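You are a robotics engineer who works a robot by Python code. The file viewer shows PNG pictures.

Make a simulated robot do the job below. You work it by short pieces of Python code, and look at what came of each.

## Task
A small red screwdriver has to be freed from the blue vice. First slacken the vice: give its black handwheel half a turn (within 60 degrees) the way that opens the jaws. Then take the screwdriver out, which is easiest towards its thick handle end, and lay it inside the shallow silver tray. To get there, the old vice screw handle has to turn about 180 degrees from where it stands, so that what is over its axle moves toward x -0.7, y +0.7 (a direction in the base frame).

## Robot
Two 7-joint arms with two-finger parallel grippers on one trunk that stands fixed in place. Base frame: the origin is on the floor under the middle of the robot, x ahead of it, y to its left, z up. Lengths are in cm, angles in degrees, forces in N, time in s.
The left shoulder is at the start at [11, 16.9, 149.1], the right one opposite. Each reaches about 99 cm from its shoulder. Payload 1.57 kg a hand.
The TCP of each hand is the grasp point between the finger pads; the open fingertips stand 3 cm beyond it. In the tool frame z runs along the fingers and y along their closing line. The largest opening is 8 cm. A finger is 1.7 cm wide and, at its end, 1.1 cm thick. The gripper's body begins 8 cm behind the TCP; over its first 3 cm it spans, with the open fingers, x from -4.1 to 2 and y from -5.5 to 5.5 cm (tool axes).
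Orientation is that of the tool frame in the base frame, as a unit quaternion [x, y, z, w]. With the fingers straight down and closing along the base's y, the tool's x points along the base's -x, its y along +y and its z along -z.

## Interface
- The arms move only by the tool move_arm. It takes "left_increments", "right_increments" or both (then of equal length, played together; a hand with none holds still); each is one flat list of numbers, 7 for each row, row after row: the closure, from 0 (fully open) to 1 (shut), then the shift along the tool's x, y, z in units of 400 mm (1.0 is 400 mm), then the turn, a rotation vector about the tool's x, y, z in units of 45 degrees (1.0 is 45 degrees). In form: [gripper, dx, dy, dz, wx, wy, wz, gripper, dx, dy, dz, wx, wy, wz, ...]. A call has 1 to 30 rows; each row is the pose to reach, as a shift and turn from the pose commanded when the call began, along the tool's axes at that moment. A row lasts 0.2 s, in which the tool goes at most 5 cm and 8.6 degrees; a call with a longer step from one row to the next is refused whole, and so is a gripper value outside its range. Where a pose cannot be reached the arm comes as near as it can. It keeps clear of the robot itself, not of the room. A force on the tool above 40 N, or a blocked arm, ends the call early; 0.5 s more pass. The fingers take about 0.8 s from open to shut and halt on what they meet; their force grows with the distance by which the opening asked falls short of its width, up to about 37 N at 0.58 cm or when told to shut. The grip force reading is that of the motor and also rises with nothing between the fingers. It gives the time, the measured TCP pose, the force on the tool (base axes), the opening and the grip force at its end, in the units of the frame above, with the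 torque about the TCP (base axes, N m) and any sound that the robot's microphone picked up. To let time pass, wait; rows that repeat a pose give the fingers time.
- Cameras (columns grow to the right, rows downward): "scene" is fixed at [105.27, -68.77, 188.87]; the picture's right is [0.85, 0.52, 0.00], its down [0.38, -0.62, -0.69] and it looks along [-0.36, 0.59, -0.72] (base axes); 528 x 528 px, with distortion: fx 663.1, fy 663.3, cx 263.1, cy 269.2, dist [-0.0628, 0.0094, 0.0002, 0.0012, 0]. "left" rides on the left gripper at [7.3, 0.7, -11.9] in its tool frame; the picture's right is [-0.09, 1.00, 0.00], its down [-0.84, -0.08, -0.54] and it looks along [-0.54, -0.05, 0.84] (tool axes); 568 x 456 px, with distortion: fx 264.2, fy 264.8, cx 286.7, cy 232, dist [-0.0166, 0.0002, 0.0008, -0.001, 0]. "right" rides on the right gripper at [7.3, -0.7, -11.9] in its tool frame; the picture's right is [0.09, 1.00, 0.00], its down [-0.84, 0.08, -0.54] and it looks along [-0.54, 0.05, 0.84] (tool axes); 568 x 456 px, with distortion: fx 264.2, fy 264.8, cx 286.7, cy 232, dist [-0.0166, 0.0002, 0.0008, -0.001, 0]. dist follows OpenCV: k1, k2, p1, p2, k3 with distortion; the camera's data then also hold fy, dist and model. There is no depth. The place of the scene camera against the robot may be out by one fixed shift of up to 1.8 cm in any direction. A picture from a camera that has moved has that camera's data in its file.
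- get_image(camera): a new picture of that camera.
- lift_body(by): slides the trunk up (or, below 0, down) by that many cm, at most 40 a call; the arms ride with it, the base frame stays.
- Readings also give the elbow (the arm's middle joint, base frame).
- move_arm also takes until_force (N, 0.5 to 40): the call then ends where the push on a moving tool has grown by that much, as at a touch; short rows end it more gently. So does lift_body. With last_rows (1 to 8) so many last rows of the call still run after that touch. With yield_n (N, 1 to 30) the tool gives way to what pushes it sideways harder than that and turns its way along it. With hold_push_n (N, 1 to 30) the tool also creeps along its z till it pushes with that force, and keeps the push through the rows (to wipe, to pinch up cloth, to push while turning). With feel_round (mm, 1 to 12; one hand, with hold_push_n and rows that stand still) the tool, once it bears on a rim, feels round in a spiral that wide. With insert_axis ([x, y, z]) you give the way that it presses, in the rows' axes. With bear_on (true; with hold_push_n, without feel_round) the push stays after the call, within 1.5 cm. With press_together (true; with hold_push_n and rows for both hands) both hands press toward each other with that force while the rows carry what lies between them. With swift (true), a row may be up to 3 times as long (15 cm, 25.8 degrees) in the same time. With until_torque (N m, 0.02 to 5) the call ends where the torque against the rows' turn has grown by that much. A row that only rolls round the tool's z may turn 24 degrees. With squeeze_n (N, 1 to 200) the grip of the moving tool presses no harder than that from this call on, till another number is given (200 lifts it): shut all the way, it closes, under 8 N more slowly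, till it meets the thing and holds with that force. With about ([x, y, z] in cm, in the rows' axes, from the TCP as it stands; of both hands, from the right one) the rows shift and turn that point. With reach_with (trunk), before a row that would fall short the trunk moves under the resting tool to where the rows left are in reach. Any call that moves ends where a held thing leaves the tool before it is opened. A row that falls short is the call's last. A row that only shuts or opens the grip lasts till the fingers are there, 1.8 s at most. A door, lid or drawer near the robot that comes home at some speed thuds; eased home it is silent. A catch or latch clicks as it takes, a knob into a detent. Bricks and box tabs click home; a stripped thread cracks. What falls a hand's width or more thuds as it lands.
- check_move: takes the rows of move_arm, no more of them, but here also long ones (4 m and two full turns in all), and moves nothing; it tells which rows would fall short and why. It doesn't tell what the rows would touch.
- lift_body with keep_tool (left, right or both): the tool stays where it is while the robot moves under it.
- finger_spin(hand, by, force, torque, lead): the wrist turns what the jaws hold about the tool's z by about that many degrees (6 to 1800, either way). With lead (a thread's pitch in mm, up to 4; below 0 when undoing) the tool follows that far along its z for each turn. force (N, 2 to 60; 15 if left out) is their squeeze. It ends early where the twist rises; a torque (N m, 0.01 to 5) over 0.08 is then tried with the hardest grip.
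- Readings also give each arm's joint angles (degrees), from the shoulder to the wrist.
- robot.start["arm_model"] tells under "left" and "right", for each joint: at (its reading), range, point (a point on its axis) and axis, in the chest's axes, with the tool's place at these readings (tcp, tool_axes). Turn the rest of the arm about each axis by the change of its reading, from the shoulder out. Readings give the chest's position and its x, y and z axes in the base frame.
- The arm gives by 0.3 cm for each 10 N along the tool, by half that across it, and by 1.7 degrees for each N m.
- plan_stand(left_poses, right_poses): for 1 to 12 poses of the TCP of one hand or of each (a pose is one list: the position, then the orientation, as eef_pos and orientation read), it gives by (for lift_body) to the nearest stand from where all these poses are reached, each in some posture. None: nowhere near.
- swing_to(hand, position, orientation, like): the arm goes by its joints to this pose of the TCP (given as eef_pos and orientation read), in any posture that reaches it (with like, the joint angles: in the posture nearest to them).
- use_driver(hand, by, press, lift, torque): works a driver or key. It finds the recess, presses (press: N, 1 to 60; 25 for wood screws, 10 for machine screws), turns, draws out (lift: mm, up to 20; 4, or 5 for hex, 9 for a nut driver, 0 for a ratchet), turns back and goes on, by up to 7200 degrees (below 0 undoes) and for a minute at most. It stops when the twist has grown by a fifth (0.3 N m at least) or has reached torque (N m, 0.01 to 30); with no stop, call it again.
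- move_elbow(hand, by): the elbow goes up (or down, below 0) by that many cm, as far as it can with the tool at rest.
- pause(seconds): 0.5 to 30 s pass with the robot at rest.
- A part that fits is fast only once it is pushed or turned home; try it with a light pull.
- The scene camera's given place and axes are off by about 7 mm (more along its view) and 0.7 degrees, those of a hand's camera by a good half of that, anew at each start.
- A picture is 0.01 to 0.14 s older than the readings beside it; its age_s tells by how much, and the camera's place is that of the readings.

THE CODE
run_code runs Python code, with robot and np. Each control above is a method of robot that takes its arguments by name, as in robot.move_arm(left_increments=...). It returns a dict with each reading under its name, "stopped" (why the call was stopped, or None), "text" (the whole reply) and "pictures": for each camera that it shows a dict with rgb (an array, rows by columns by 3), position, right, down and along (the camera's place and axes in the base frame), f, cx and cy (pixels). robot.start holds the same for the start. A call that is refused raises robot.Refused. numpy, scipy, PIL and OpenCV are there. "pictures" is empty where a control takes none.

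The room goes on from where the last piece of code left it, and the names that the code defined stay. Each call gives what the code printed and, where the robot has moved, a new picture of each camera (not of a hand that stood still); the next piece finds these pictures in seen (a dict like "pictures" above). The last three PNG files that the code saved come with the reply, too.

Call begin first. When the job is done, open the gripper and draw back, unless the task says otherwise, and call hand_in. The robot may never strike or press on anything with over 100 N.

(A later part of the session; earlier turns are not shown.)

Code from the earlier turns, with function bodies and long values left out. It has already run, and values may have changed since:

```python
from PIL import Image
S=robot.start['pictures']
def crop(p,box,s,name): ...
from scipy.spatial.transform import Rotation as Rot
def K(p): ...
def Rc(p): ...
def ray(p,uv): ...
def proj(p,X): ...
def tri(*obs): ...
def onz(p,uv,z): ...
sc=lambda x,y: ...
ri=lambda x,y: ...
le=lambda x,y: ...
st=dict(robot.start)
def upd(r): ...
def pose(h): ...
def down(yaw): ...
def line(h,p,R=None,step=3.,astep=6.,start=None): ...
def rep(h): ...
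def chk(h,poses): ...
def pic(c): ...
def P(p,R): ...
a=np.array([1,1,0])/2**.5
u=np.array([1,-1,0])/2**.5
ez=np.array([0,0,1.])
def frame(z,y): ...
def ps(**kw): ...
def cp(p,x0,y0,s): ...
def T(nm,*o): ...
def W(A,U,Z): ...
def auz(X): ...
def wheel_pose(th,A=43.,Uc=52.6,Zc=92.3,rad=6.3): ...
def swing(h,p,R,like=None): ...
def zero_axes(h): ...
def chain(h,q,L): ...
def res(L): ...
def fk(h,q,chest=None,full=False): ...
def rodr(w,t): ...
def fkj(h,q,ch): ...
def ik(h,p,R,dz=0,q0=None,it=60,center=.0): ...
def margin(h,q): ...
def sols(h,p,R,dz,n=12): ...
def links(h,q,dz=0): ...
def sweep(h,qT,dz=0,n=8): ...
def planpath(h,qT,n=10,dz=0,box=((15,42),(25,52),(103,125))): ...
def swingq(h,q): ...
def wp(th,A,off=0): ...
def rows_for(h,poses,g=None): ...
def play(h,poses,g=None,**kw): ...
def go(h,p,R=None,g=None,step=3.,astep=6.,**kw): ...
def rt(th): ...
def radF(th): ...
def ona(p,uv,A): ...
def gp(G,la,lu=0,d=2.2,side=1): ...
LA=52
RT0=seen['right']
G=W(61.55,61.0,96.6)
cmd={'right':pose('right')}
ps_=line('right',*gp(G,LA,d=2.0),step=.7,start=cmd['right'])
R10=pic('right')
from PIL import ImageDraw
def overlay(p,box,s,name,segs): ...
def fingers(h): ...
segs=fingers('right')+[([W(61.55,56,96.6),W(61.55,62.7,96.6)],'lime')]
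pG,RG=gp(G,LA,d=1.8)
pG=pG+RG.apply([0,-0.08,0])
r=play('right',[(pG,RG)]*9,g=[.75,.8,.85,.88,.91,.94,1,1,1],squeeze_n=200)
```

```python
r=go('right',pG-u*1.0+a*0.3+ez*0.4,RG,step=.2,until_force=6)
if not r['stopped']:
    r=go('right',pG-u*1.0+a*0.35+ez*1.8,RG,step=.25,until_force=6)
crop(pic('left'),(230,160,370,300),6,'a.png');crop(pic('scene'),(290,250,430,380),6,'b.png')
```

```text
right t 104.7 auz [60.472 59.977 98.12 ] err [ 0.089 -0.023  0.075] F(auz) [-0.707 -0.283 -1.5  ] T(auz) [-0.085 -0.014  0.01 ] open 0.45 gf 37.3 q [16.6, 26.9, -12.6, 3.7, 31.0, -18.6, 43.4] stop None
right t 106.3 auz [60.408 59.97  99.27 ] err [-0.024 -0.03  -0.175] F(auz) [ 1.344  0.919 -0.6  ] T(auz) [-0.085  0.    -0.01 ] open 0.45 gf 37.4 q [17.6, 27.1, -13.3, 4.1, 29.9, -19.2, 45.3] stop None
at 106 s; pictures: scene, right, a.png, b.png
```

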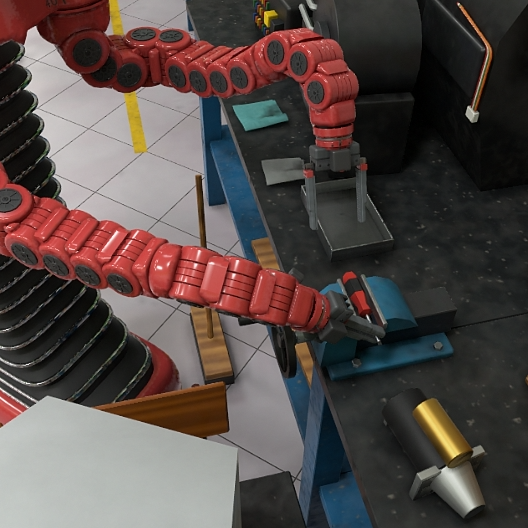

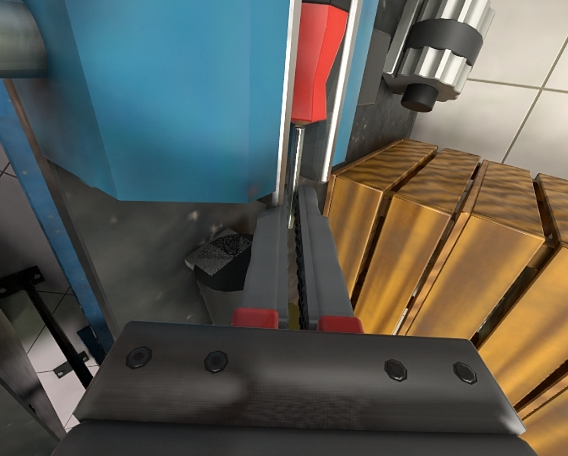

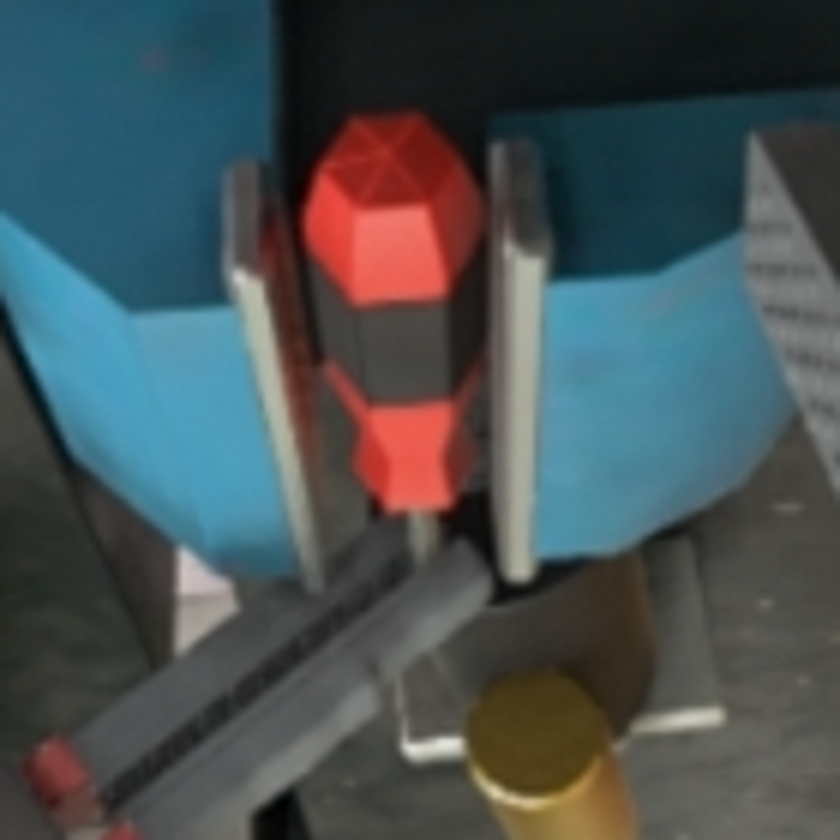

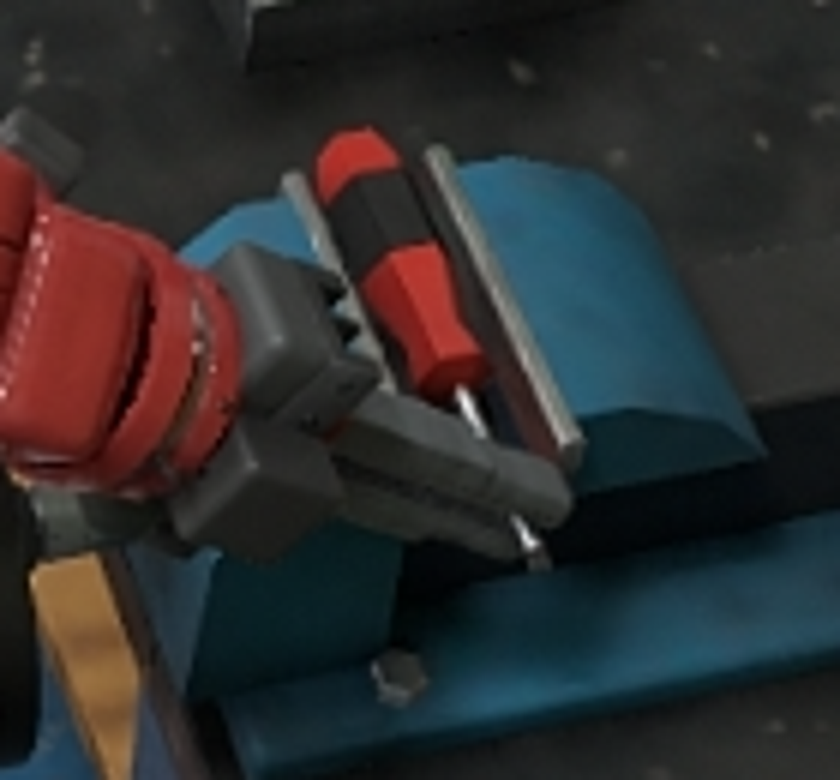

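```python
r=go('right',pG-u*1.0+a*0.35+ez*4.5,RG,step=.5,until_force=6)
if not r['stopped']: r=go('right',pG-u*4.0+a*0.35+ez*6.5,RG,step=.7,until_force=6)
Rh0=pic('right')
print('machine foot',[auz(onz(S['scene'],p,87.3)).round(0) for p in((325,175),(410,170),(308,130))])
print('left now',links('left',st['left_joint angles']).round(0)[[0,3,5,9,11,13,14]].tolist())
for q in([85,25,-30,15,15,-33,-30],[100,25,-30,22,15,-33,-30],[110,28,-30,25,20,-33,-30],[120,28,-30,20,20,-33,-30],[110,20,-30,28,10,-33,-30]):
    t,RR,J,Pp=fkj('left',np.array(q,float),np.array(st['chest position']));print(q,'tcp',auz(t).round(0),'z',auz(RR[:,2]).round(1),'cam',auz(t+RR@[7.3,0,-11.9]).round(0),'elb',auz(Pp[9]).round(0),'wr',auz(Pp[-2]).round(0))
e,qt=ik('right',*gp(W(71,27,89),LA,d=1.8),0,center=5);print(e,qt.round(0),links('right',qt).round(0)[[0,3,5,9,11,13,14]].tolist())
```

```text
right t 108.2 auz [ 60.514  59.949 102.07 ] err [ 0.082 -0.051 -0.075] F(auz) [-0.071 -0.071 -0.4  ] T(auz) [-0.071 -0.042  0.01 ] open 0.45 gf 37.4 q [18.4, 27.8, -13.8, 4.6, 29.5, -20.2, 48.1] stop None
right t 110.2 auz [ 60.571  56.866 104.08 ] err [ 0.138 -0.134 -0.065] F(auz) [ 0.707 -0.424 -0.6  ] T(auz) [-0.057 -0.028 -0.01 ] open 0.45 gf 36.7 q [24.2, 26.4, -19.7, 7.0, 20.9, -21.7, 55.9] stop None
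machine foot [array([71.,  2., 87.]), array([92.,  5., 87.]), array([ 72., -18.,  87.])]
left now [[20.0, -4.0, 134.0], [27.0, -6.0, 118.0], [38.0, -6.0, 118.0], [52.0, 12.0, 123.0], [57.0, 19.0, 130.0], [61.0, 28.0, 127.0], [61.0, 31.0, 122.0]]
[85, 25, -30, 15, 15, -33, -30] tcp [ 83.  11. 116.] z [ 0.5  0.6 -0.6] cam [ 74.   1. 117.] elb [ 55.  -7. 119.] wr [ 72.  -2. 129.]
[100, 25, -30, 22, 15, -33, -30] tcp [ 81. -10. 134.] z [ 0.9  0.4 -0.2] cam [ 70. -17. 130.] elb [ 51. -17. 123.] wr [ 62. -18. 139.]
[110, 28, -30, 25, 20, -33, -30] tcp [ 73. -16. 147.] z [ 1.   0.3 -0. ] cam [ 62. -22. 140.] elb [ 47. -22. 128.] wr [ 52. -21. 147.]
[120, 28, -30, 20, 20, -33, -30] tcp [ 77. -26. 135.] z [ 0.9  0.1 -0.3] cam [ 64. -30. 132.] elb [ 45. -27. 126.] wr [ 57. -29. 142.]
[110, 20, -30, 28, 10, -33, -30] tcp [ 72. -30. 136.] z [1. 0. 0.] cam [ 61. -31. 129.] elb [ 46. -23. 118.] wr [ 51. -31. 136.]
0.0002406003929841589 [ -2.  19. -24.   8. -20. -15.  86.] [[-4.0, 20.0, 134.0], [-0.0, 23.0, 116.0], [8.0, 28.0, 110.0], [31.0, 26.0, 105.0], [42.0, 27.0, 106.0], [53.0, 27.0, 103.0], [57.0, 27.0, 100.0]]
at 110 s; pictures: scene, right
```

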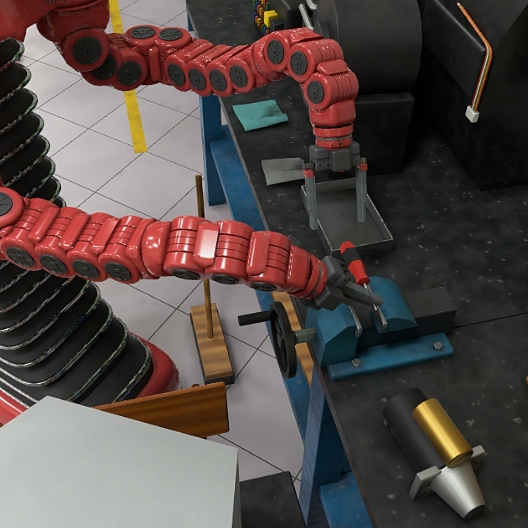

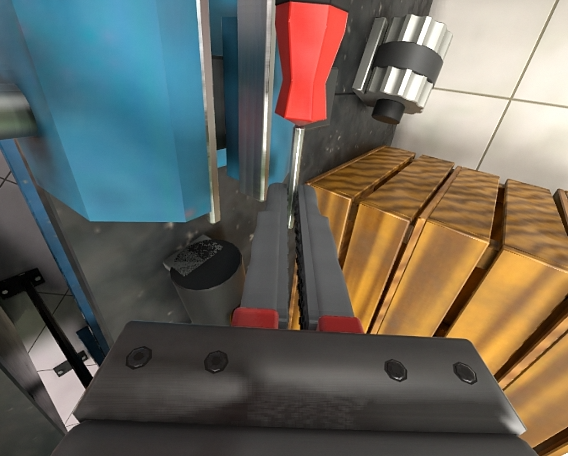

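```python
qL=np.array(st['left_joint angles']);print(qL)
for q in([59,34,-33,13,17,-35,-30],[55,34,-33,17,17,-35,-30],[52,34,-32,20,15,-35,-30]):
    print(q)
    for s in(.25,.5,.75,1):
        t,RR,J,Pp=fkj('left',qL+(np.array(q,float)-qL)*s,np.array(st['chest position']));print('  tcp',auz(t).round(0),'z',auz(RR[:,2]).round(1),'cam',auz(t+RR@[7.3,0,-11.9]).round(0),'elb',auz(Pp[9]).round(0),'wr',auz(Pp[-2]).round(0))
```

```text
[ 59.8  30.  -33.8   9.3  15.9 -35.4 -29.9]
[59, 34, -33, 13, 17, -35, -30]
  tcp [ 62.  38. 111.] z [ 0.1  0.5 -0.9] cam [ 62.  26. 119.] elb [ 52.  12. 125.] wr [ 61.  28. 130.]
  tcp [ 63.  39. 115.] z [ 0.1  0.5 -0.8] cam [ 62.  26. 122.] elb [ 51.  11. 127.] wr [ 60.  28. 134.]
  tcp [ 63.  39. 119.] z [ 0.2  0.5 -0.8] cam [ 62.  27. 125.] elb [ 51.  11. 128.] wr [ 59.  27. 137.]
  tcp [ 63.  40. 123.] z [ 0.3  0.6 -0.8] cam [ 61.  27. 128.] elb [ 50.  11. 130.] wr [ 57.  27. 140.]
[55, 34, -33, 17, 17, -35, -30]
  tcp [ 62.  39. 114.] z [ 0.1  0.5 -0.9] cam [ 61.  27. 120.] elb [ 51.  12. 125.] wr [ 60.  28. 132.]
  tcp [ 61.  41. 120.] z [ 0.2  0.6 -0.8] cam [ 60.  28. 125.] elb [ 50.  12. 128.] wr [ 57.  28. 137.]
  tcp [ 60.  42. 127.] z [ 0.3  0.7 -0.7] cam [ 59.  29. 130.] elb [ 49.  12. 130.] wr [ 54.  27. 142.]
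  tcp [ 58.  43. 133.] z [ 0.3  0.8 -0.6] cam [ 57.  29. 135.] elb [ 48.  12. 132.] wr [ 51.  26. 146.]
[52, 34, -32, 20, 15, -35, -30]
  tcp [ 62.  40. 116.] z [ 0.1  0.5 -0.8] cam [ 61.  27. 122.] elb [ 51.  12. 126.] wr [ 59.  28. 134.]
  tcp [ 61.  42. 124.] z [ 0.2  0.7 -0.7] cam [ 60.  28. 128.] elb [ 50.  12. 128.] wr [ 56.  27. 140.]
  tcp [ 59.  42. 133.] z [ 0.3  0.8 -0.6] cam [ 58.  28. 135.] elb [ 48.  12. 131.] wr [ 52.  26. 145.]
  tcp [ 55.  42. 141.] z [ 0.3  0.9 -0.4] cam [ 55.  28. 141.] elb [ 47.  12. 133.] wr [ 48.  23. 149.]
at 110 s; pictures: none, as the robot has not moved
```

```python
qLT=np.array([57,34,-33,16,17,-35,-30.])
for s in(.3,.65,1):
    err,dq=swingq('left',qL+(qLT-qL)*s)
    if err>1.5 or dq>25 or st['stopped']: break
rep('right');print(auz(pose('right')[0]))
Lt=pic('left');Rh1=pic('right')
Image.fromarray(np.hstack([Rh0['rgb'][0:260,220:400],Rh1['rgb'][0:260,220:400]])).resize((1080,780),Image.BICUBIC).save('a.png')
crop(pic('scene'),(285,165,415,275),7,'b.png')
```

```text
left pos [ 71.84  16.49 114.49] z [ 0.442 -0.289 -0.849] y [0.709 0.692 0.134] F [-0.1, 0.0, 0.4] T [-0.02, -0.02, -0.02] open 7.98 gf 0.1 q [58.9, 31.0, -33.5, 11.8, 15.9, -35.9, -29.8] stopped None
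   t 111.4 err 0.2 dq 2 chest 125.5
left pos [ 72.64  15.19 122.68] z [ 0.601 -0.276 -0.751] y [0.681 0.668 0.299] F [-0.2, -0.7, 0.0] T [-0.03, -0.01, -0.01] open 7.98 gf 0.1 q [57.4, 32.3, -33.1, 14.2, 16.0, -35.8, -29.9] stopped None
   t 112.5 err 0.1 dq 2 chest 125.5
left pos [ 71.8   13.36 130.85] z [ 0.731 -0.277 -0.624] y [0.628 0.631 0.455] F [0.6, 0.5, -0.1] T [-0.04, 0.0, 0.02] open 7.98 gf 0.0 q [55.6, 33.7, -32.3, 16.6, 16.6, -35.9, -30.0] stopped None
   t 113.8 err 0.2 dq 3 chest 125.5
right pos [ 83.03   2.62 104.09] z [ 0.557  0.559 -0.615] y [0.435 0.434 0.789] F [0.2, -0.2, -0.3] T [-0.06, -0.06, -0.02] open 0.45 gf 36.5 q [24.2, 26.4, -19.7, 7.1, 20.9, -21.8, 55.9] stopped None
[ 60.564  56.858 104.09 ]
at 114 s; pictures: scene, left, a.png, b.png
```

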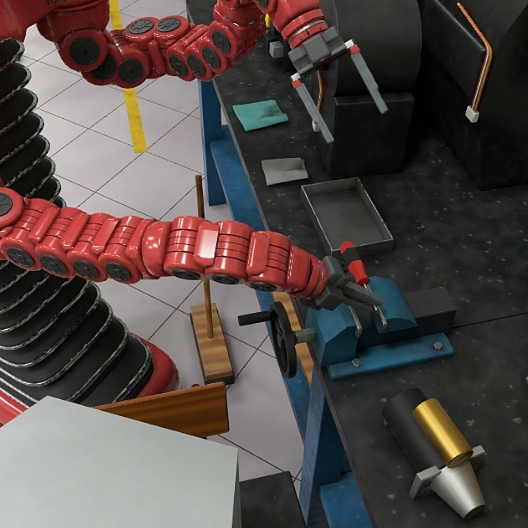

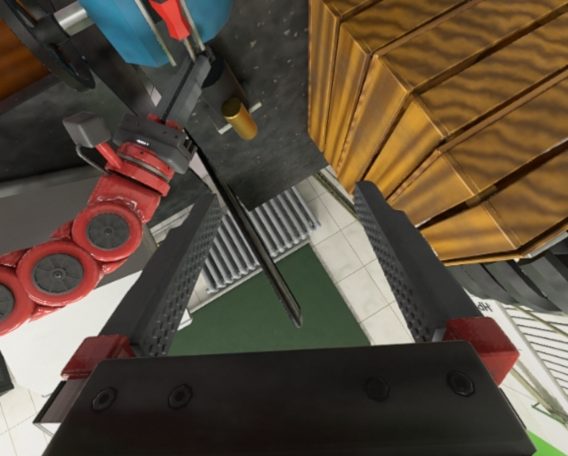

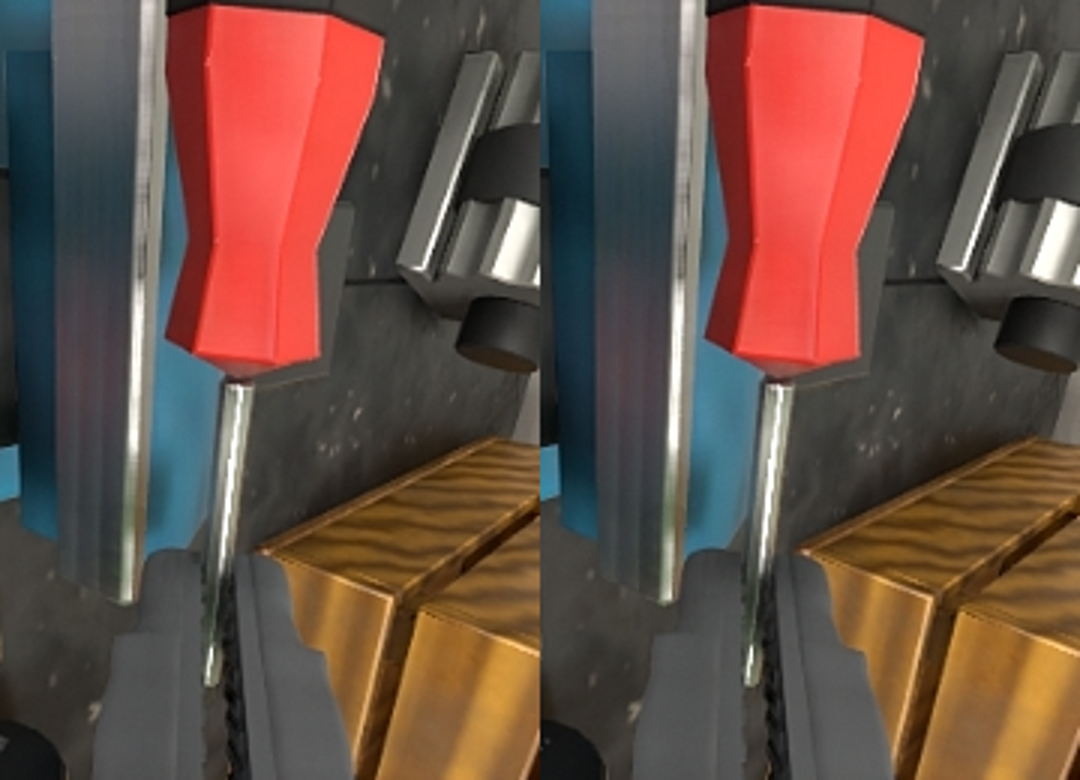

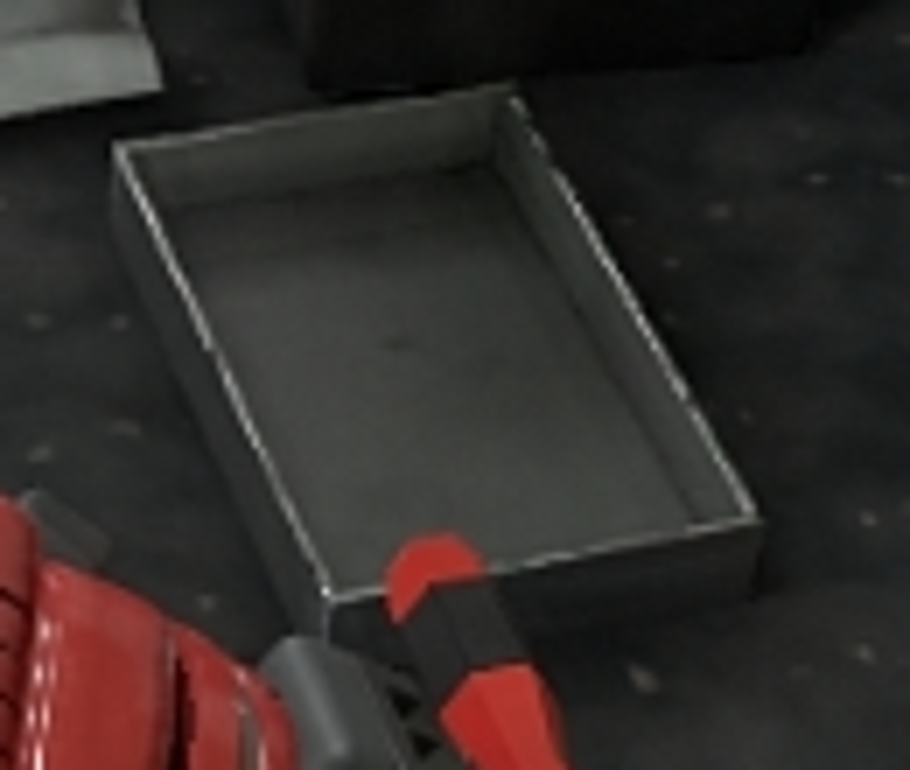

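```python
pA,_=gp(W(68,38,103),LA,d=1.8);pB,_=gp(W(71,27.5,100),LA,d=1.8)
ps1=line('right',pA,RG,step=1.2,start=cmd['right']);ps2=line('right',pB,RG,step=1.2,start=(pA,RG))
r=chk('right',ps1+ps2)
if 'every row' in r['text']:
    r=play('right',ps1,until_force=8);R11=pic('right')
    Image.fromarray(R11['rgb']).save('a.png')
    if not r['stopped']:
        r=play('right',ps2,until_force=8);R12=pic('right')
```

```text
every row is in reach
right t 122.9 auz [ 66.454  38.028 103.98 ] err [-0.128  0.028 -0.128] F(auz) [-0.919  0.071  0.   ] T(auz) [-0.078 -0.049  0.01 ] open 0.45 gf 37.2 q [15.1, 21.8, -29.9, 11.2, -11.5, -23.0, 75.7] stop None
right t 127.9 auz [ 69.622  27.478 100.85 ] err [ 0.04  -0.022 -0.258] F(auz) [-0.99   0.141 -0.3  ] T(auz) [-0.113  0.014 -0.02 ] open 0.45 gf 37.3 q [1.1, 21.0, -28.3, 10.7, -21.5, -21.0, 86.2] stop None
at 128 s; pictures: scene, right, a.png
```

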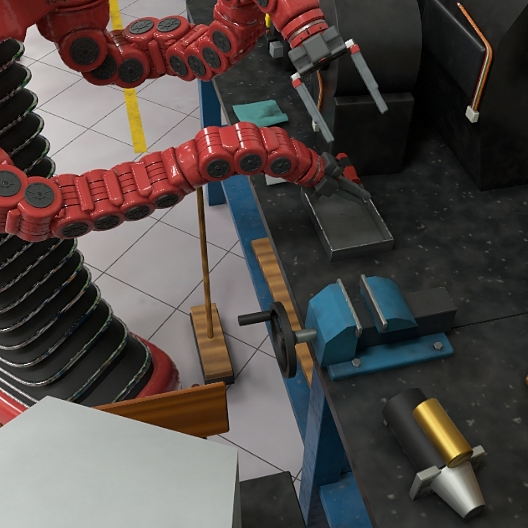

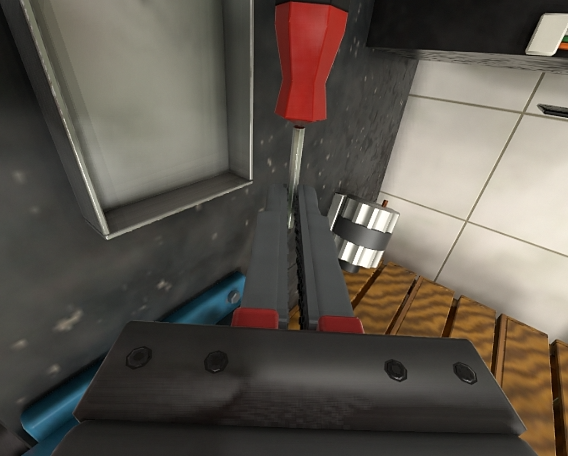

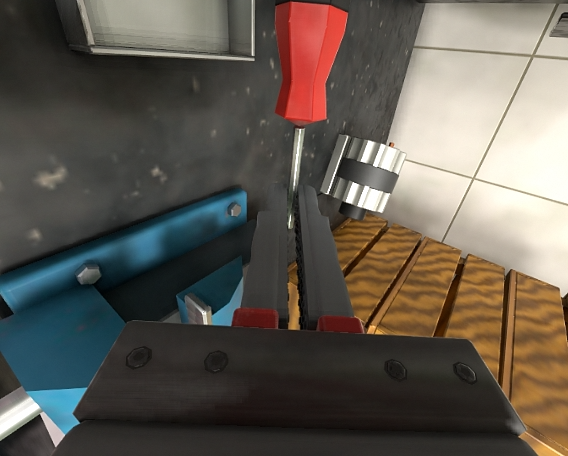

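```python
T('near rim corner',(R11,(91,53.5)),(R12,(107,238)))
T('far rim corner',(R11,(254,60)),(R12,(252,182)))
T('near rim +left',(R11,(91,53.5)),(R12,(107,238)),(S['left'],(282,127)))
T('far rim +left',(R11,(254,60)),(R12,(252,182)),(S['left'],(353,185)))
T('far floor corner',(R11,(229,54)),(R12,(229,171)))
T('speck',(R11,(50,178)),(R12,(66,322)))
T('end rim corner',(S['left'],(485,56)),(RT0,(387,162)))
s_=cp(S['scene'],285,165,7)
for nm,p in(('c1',(329,597)),('c2',(757,520)),('c3',(515,92)),('c4',(116,147))): print(nm,auz(onz(S['scene'],s_(*p)[1],91.0)))
crop(R12,(60,120,300,260),4,'a.png')
```

```text
near rim corner              [67.751 23.496 89.772]  a,u,z= [64.522 31.293 89.772] [0.0, 0.0]
far rim corner               [77.185 33.58  90.063]  a,u,z= [78.323 30.833 90.063] [0.0, 0.0]
near rim +left               [67.421 23.398 90.19 ]  a,u,z= [64.219 31.129 90.19 ] [0.21, 0.22, 0.33]
far rim +left                [76.386 33.123 90.759]  a,u,z= [77.435 30.591 90.759] [0.27, 0.24, 0.25]
far floor corner             [76.813 33.612 86.852]  a,u,z= [78.082 30.548 86.852] [0.0, 0.0]
speck                        [70.767 15.193 86.588]  a,u,z= [60.783 39.297 86.588] [0.09, 0.09]
end rim corner               [70.241 41.593 90.79 ]  a,u,z= [79.079 20.258 90.79 ] [10.65, 10.65]
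c1 [63.15  30.538 91.   ]
c2 [76.873 30.442 91.   ]
c3 [76.616  9.024 91.   ]
c4 [62.782  8.669 91.   ]
at 128 s; pictures: a.png
```

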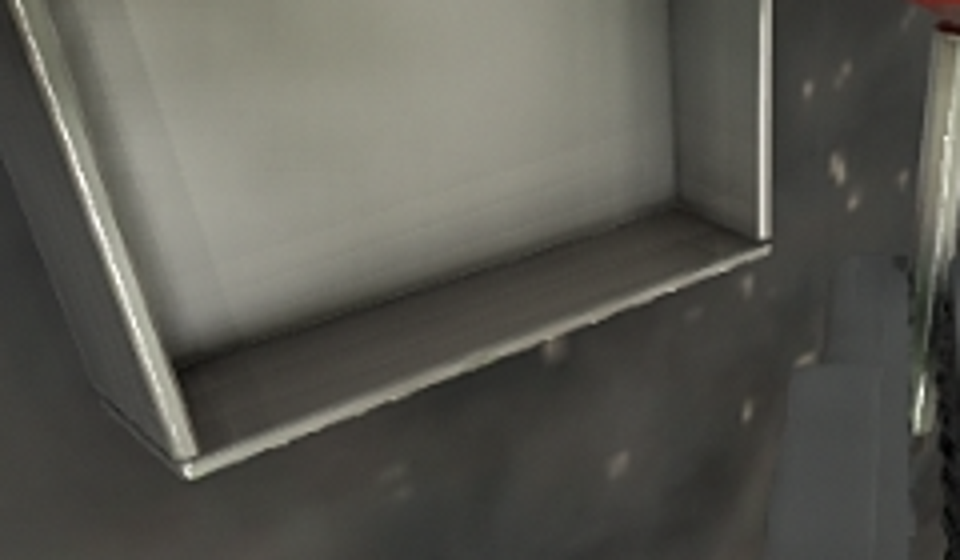

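```python
Rp=Rot.from_rotvec(a*np.radians(-2))*gp(G,48)[1]
def tp(Z,A=71.6,U=26.7): return W(A,U,Z)-Rp.apply([0,0,1.8]),Rp
ps1=line('right',*tp(95),step=.8,astep=1,start=cmd['right']);ps2=line('right',*tp(90.6),step=.5,start=tp(95))
r=chk('right',ps1+ps2+line('right',*tp(88),step=.7,start=tp(90.6)))
if 'every row' in r['text']:
    r=play('right',ps1,until_force=5)
    if not r['stopped']: r=play('right',ps2,until_force=4)
crop(pic('scene'),(270,160,415,275),7,'a.png')
```

```text
every row is in reach
right t 130.6 auz [70.272 26.615 96.05 ] err [ 0.01  -0.042 -0.154] F(auz) [ 0.212 -0.778 -1.3  ] T(auz) [-0.085  0.014 -0.03 ] open 0.45 gf 36.9 q [-3.0, 22.2, -25.2, 7.9, -21.0, -19.2, 90.4] stop None
right t 132.9 auz [70.081 26.693 91.8  ] err [-0.181  0.035 -0.004] F(auz) [ 0.778  0.212 -1.4  ] T(auz) [-0.071 -0.057 -0.01 ] open 0.45 gf 37.0 q [-4.3, 21.4, -23.6, 6.9, -21.2, -16.9, 90.4] stop None
at 133 s; pictures: scene, right, a.png
```

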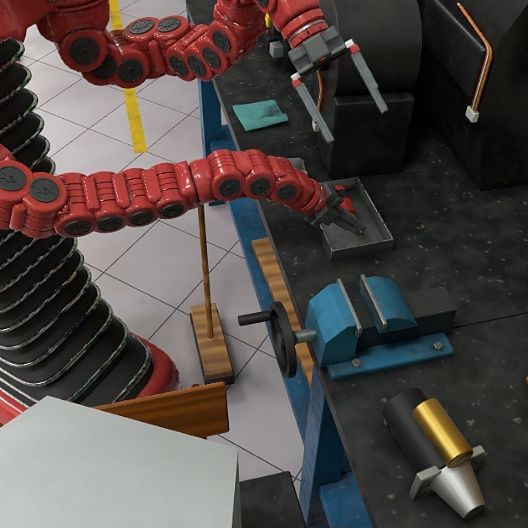

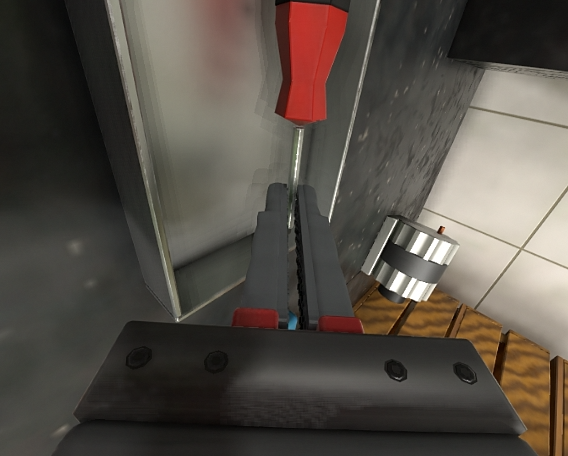

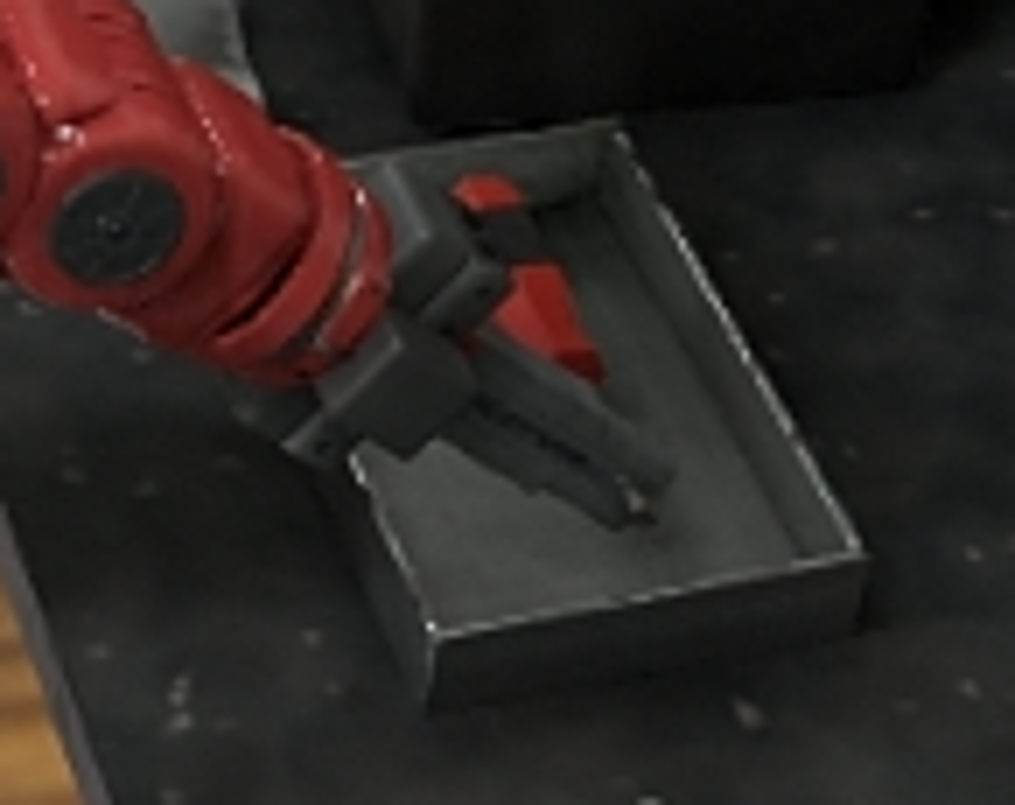

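```python
Z=90.6
while Z>88.2:
    Z-=.2
    r=play('right',[tp(Z)]*4,until_force=3)
    Ta=auz(np.array(st['right_torque']))[0];Fz=st['right_ft_force'][2]
    if r['stopped'] or Ta>-0.015 or Fz>1.2: break
print(Z);crop(pic('scene'),(270,160,415,275),7,'a.png')
```

```text
right t 133.9 auz [70.202 26.7   91.58 ] err [-0.061  0.042 -0.024] F(auz) [ 0.212  0.212 -1.5  ] T(auz) [-0.057 -0.014 -0.02 ] open 0.45 gf 36.4 q [-4.4, 21.3, -23.5, 6.8, -21.3, -16.8, 90.4] stop None
right t 134.9 auz [70.173 26.545 91.49 ] err [-0.089 -0.113  0.086] F(auz) [ 0.566 -0.424 -1.5  ] T(auz) [-0.071 -0.042  0.   ] open 0.45 gf 36.5 q [-4.6, 21.4, -23.3, 6.7, -21.1, -16.7, 90.5] stop None
right t 135.9 auz [70.23  26.587 91.3  ] err [-0.032 -0.071  0.096] F(auz) [ 0.212  0.354 -1.4  ] T(auz) [-0.092 -0.049  0.01 ] open 0.45 gf 36.8 q [-4.7, 21.3, -23.3, 6.6, -21.2, -16.5, 90.5] stop None
right t 136.9 auz [70.258 26.729 90.97 ] err [-0.004  0.071 -0.034] F(auz) [-1.626  0.354 -1.   ] T(auz) [-0.092 -0.049  0.   ] open 0.45 gf 37.2 q [-4.9, 21.4, -23.1, 6.5, -21.1, -16.4, 90.7] stop None
right t 137.9 auz [70.216 26.531 90.77 ] err [-0.047 -0.127 -0.034] F(auz) [-0.566  0.566 -1.1  ] T(auz) [-0.092  0.007 -0.01 ] open 0.45 gf 37.1 q [-4.9, 21.3, -23.1, 6.5, -21.2, -16.3, 90.6] stop None
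right t 138.9 auz [70.279 26.566 90.6  ] err [ 0.017 -0.092 -0.004] F(auz) [-0.212 -0.636 -0.8  ] T(auz) [-0.057  0.     0.   ] open 0.45 gf 37.1 q [-5.2, 21.4, -22.8, 6.3, -20.9, -16.0, 90.9] stop None
right t 139.9 auz [70.209 26.594 90.29 ] err [-0.054 -0.064 -0.114] F(auz) [ 0.141  0.707 -0.7  ] T(auz) [-0.057  0.014  0.02 ] open 0.45 gf 36.8 q [-5.2, 21.3, -22.8, 6.3, -21.1, -16.0, 90.7] stop None
right t 140.9 auz [70.053 26.679 89.98 ] err [-0.209  0.021 -0.224] F(auz) [-0.071 -0.212  0.3  ] T(auz) [ 0.021 -0.007  0.01 ] open 0.45 gf 37.4 q [-5.2, 21.2, -22.7, 6.3, -21.1, -15.9, 90.7] stop None
88.99999999999997
at 141 s; pictures: scene, right, a.png
```

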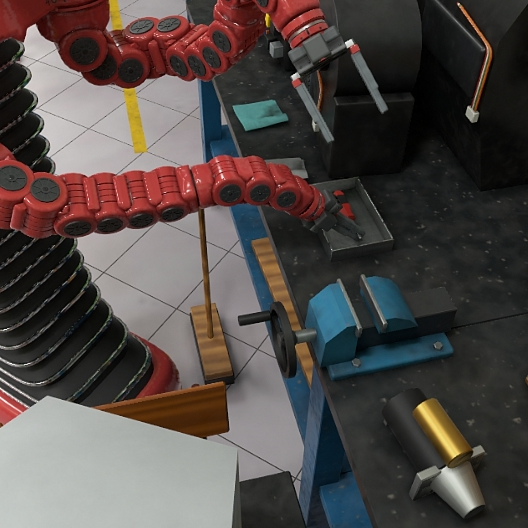

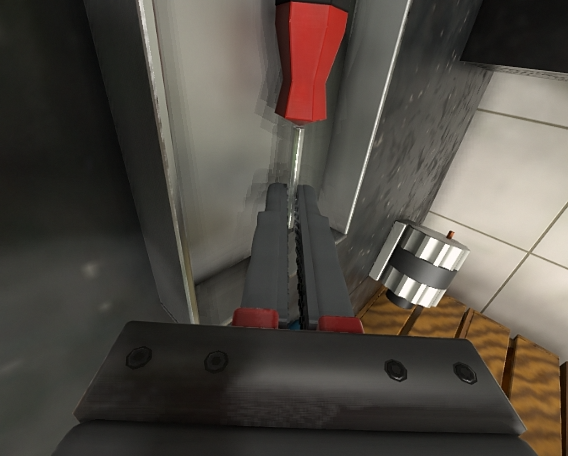

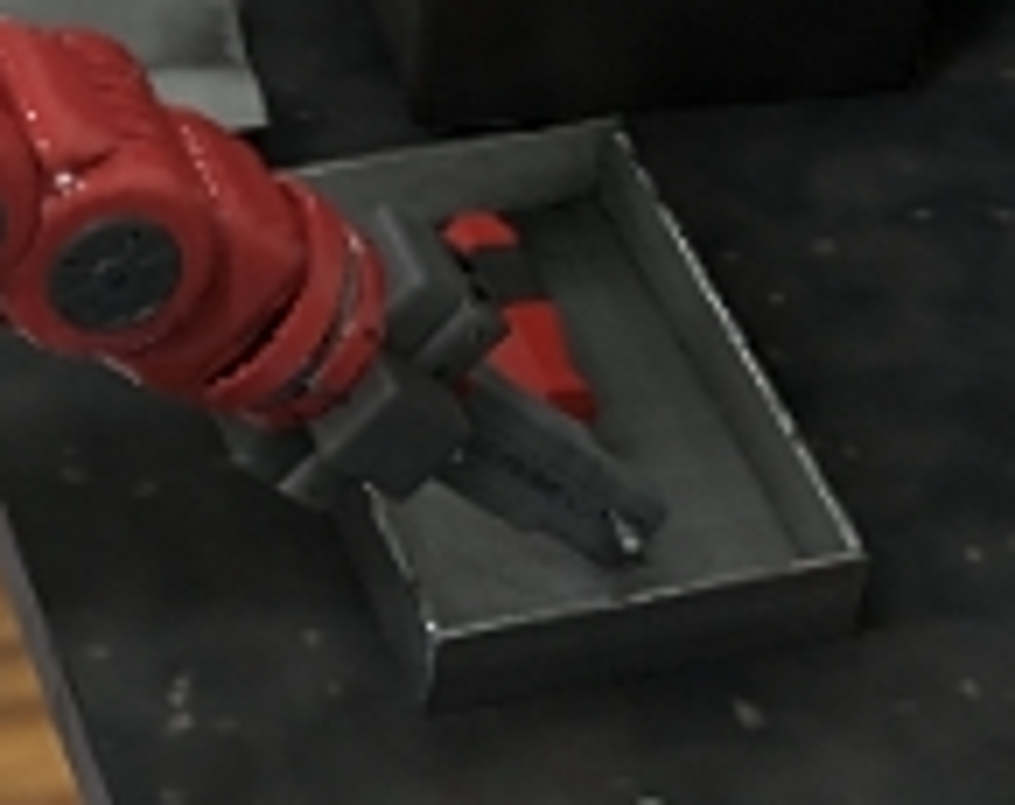

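```python
p0,_=tp(Z);yv=Rp.apply([0,1,0]);zv=Rp.apply([0,0,1])
r=play('right',[(p0+yv*s,Rp) for s in(.1,.25,.4,.45,.45,.45)],g=0.82)
Image.fromarray(pic('right')['rgb']).save('b.png')
r=go('right',p0+yv*.45-zv*3,Rp,step=.25,until_force=5)
crop(pic('scene'),(270,160,415,275),7,'a.png')
```

```text
right t 142.2 auz [70.442 26.502 90.48 ] err [-0.121 -0.144 -0.058] F(auz) [-0.566  0.141 -0.2  ] T(auz) [-0.014  0.    -0.03 ] open 1.46 gf 0.1 q [-4.5, 22.2, -23.1, 5.2, -20.6, -15.4, 92.7] stop None
right t 145.3 auz [68.222 26.63  92.41 ] err [-0.112  0.053 -0.134] F(auz) [-0.495 -0.354  0.1  ] T(auz) [0.021 0.007 0.01 ] open 1.46 gf 0.1 q [-0.2, 18.6, -27.5, 9.6, -27.2, -19.1, 85.9] stop None
at 145 s; pictures: scene, right, b.png, a.png
```

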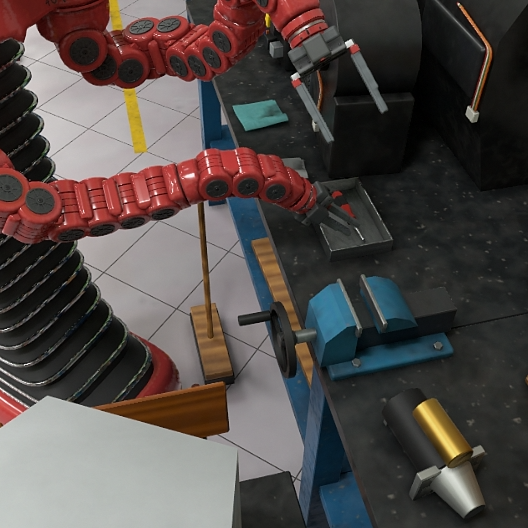

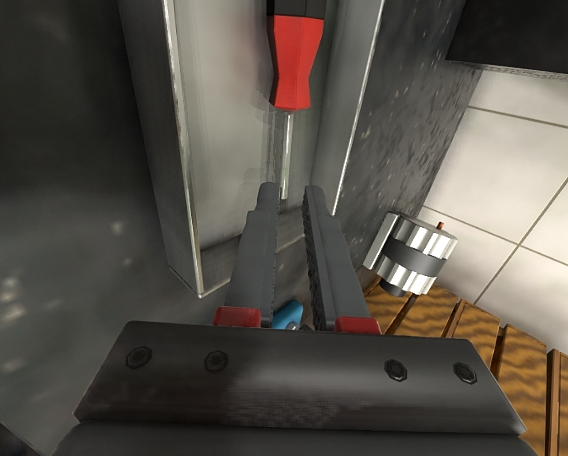

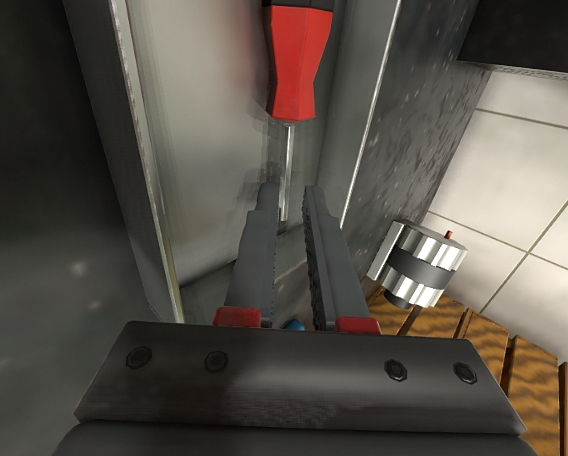

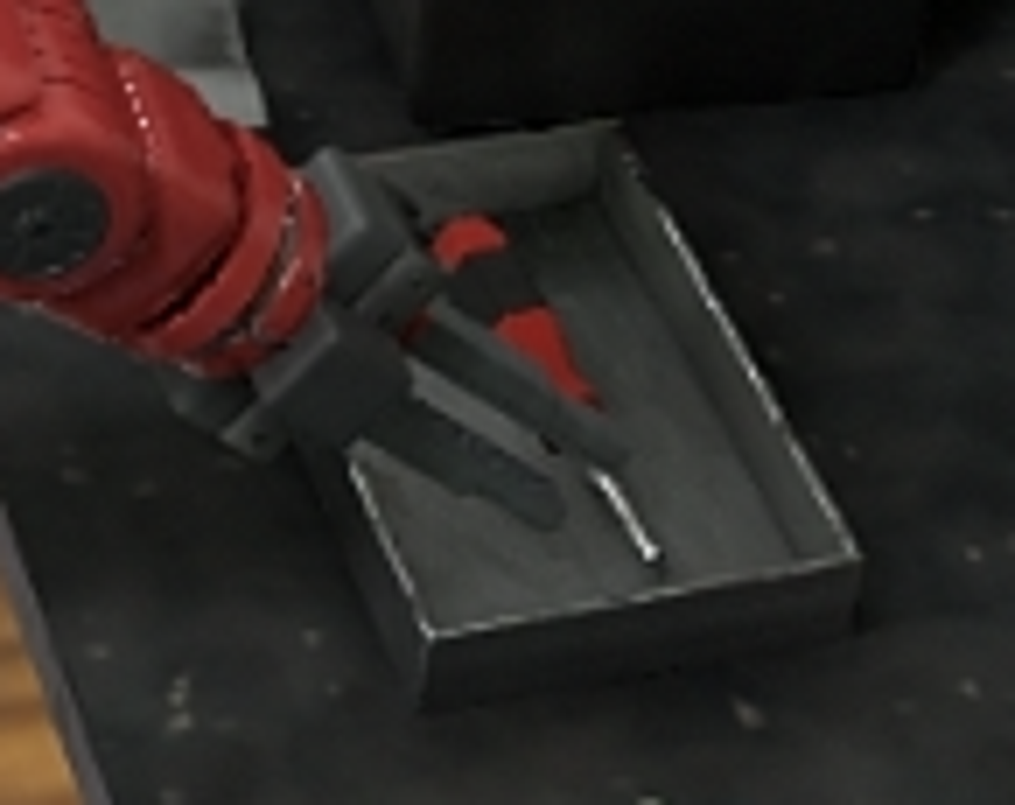

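```python
p1,_=cmd['right']
ps1=line('right',p1+ez*8-a*2,Rp,step=1.,start=cmd['right']);ps2=line('right',p1+ez*15-a*5+u*10,Rp,step=1.2,start=ps1[-1])
r=chk('right',ps1+ps2)
if 'every row' in r['text']:
    r=play('right',ps1,until_force=6)
    if not r['stopped']:
        Image.fromarray(pic('right')['rgb']).save('c.png')
        r=play('right',ps2,g=0.,until_force=8)
r=upd(robot.pause(seconds=3));E=pic('scene')
Image.fromarray(np.hstack([S['scene']['rgb'][160:400,230:470],E['rgb'][160:400,230:470]])).resize((1440,720),Image.BICUBIC).save('a.png')
d=np.abs(E['rgb'].astype(int)-S['scene']['rgb'].astype(int)).sum(2)
Image.fromarray(np.clip(d*1.5,0,255).astype(np.uint8)).resize((1056,1056)).save('b.png')
```

```text
every row is in reach
right t 149.1 auz [ 66.235  26.552 100.4  ] err [-0.099 -0.024 -0.144] F(auz) [0.212 1.202 0.5  ] T(auz) [ 0.028 -0.057 -0.01 ] open 1.46 gf 0.1 q [-3.2, 18.0, -29.6, 15.1, -30.2, -25.4, 79.3] stop None
right t 154.6 auz [ 63.237  36.522 107.4  ] err [-0.097 -0.054 -0.144] F(auz) [ 0.071 -0.495 -0.4  ] T(auz) [-0.014  0.    -0.01 ] open 8.01 gf 0.1 q [5.1, 20.2, -28.4, 17.4, -19.3, -30.2, 71.4] stop None
at 158 s; pictures: scene, right, c.png, a.png, b.png
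```

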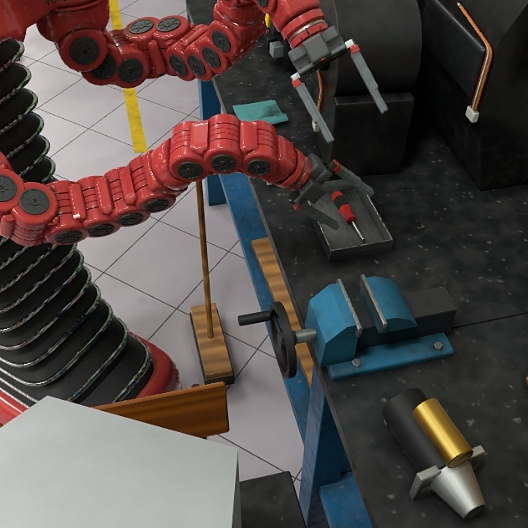

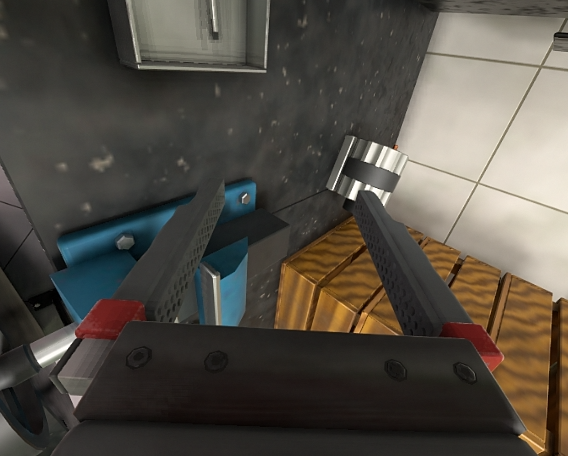

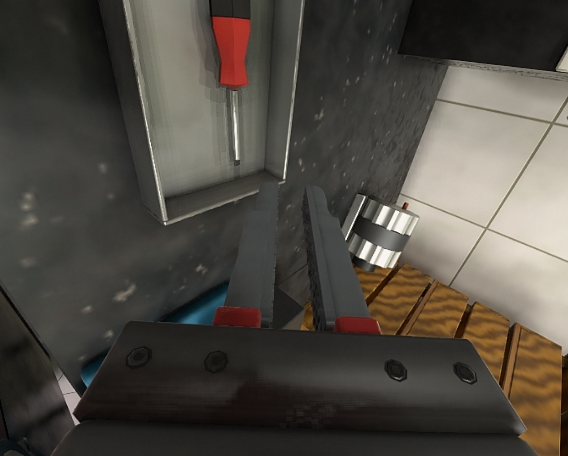

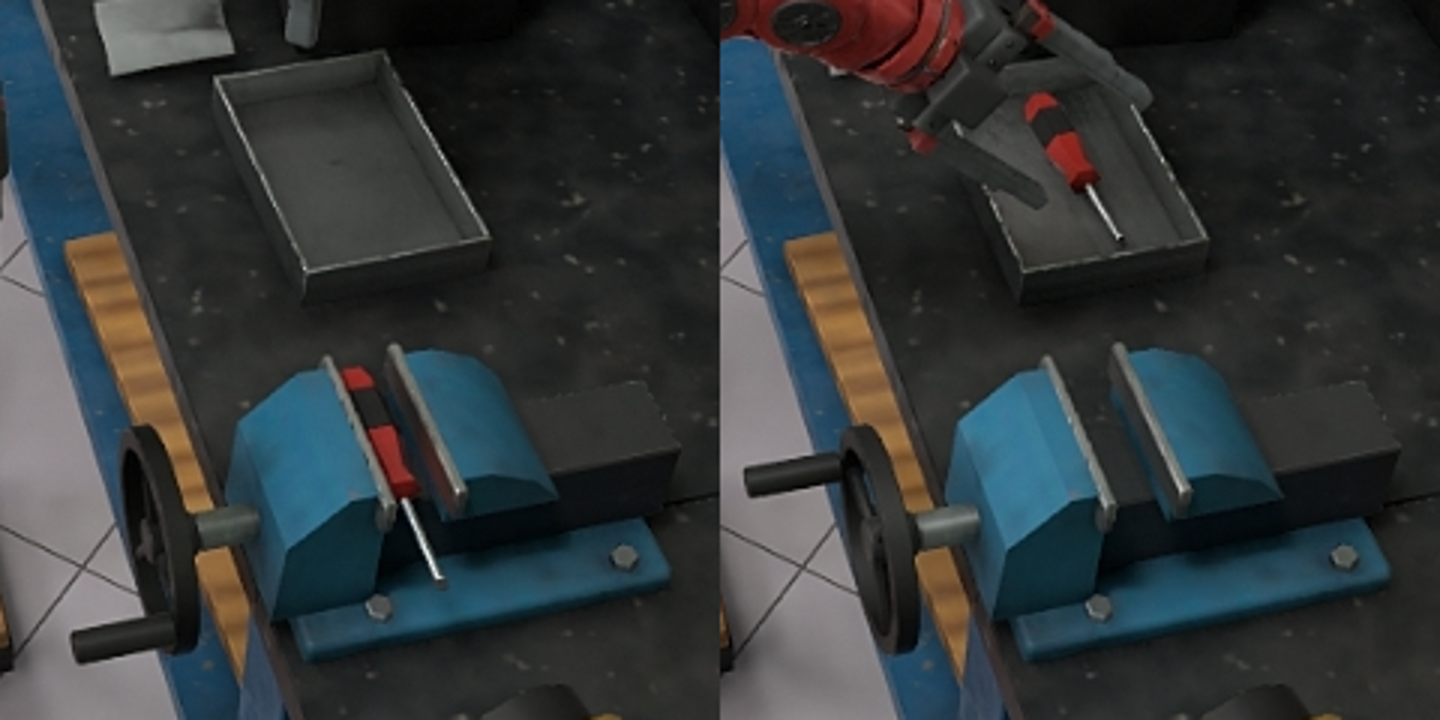

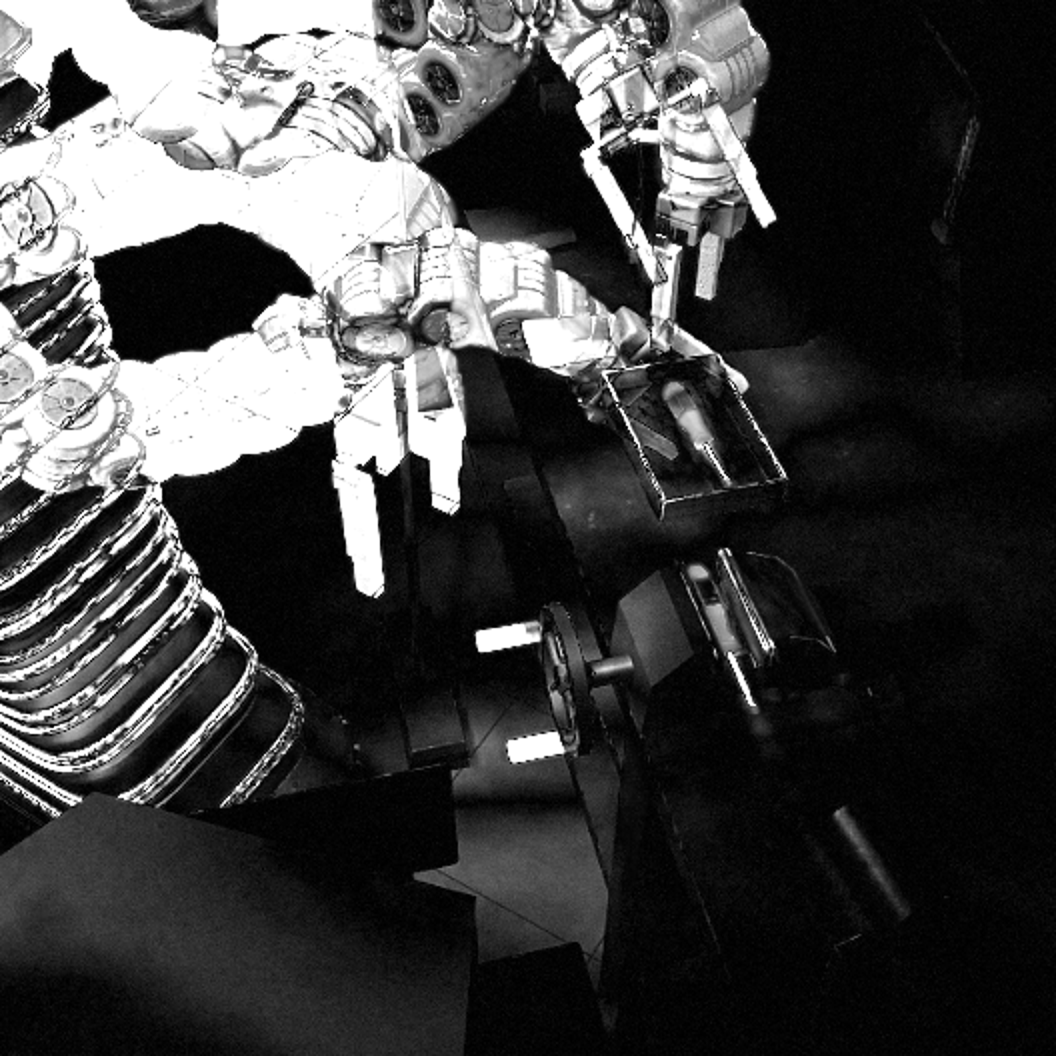

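```python
r=upd(robot.lift_body(by=9,until_force=8));rep('right');rep('left')
crop(pic('scene'),(220,150,470,400),4,'a.png')
```

```text
right pos [ 70.53  19.   116.4 ] z [ 0.541  0.508 -0.67 ] y [0.459 0.489 0.741] F [-1.0, 0.5, -0.1] T [-0.03, 0.02, -0.01] open 8.01 gf 0.1 q [5.5, 20.3, -28.6, 17.3, -19.4, -30.2, 71.5] stopped None
left pos [ 71.74  13.3  140.02] z [ 0.732 -0.281 -0.621] y [0.628 0.631 0.455] F [-0.1, 0.2, 0.9] T [0.02, -0.06, 0.0] open 7.98 gf 0.0 q [54.8, 33.6, -32.0, 16.8, 16.1, -36.1, -30.2] stopped None
at 164 s; pictures: scene, right, left, a.png
```

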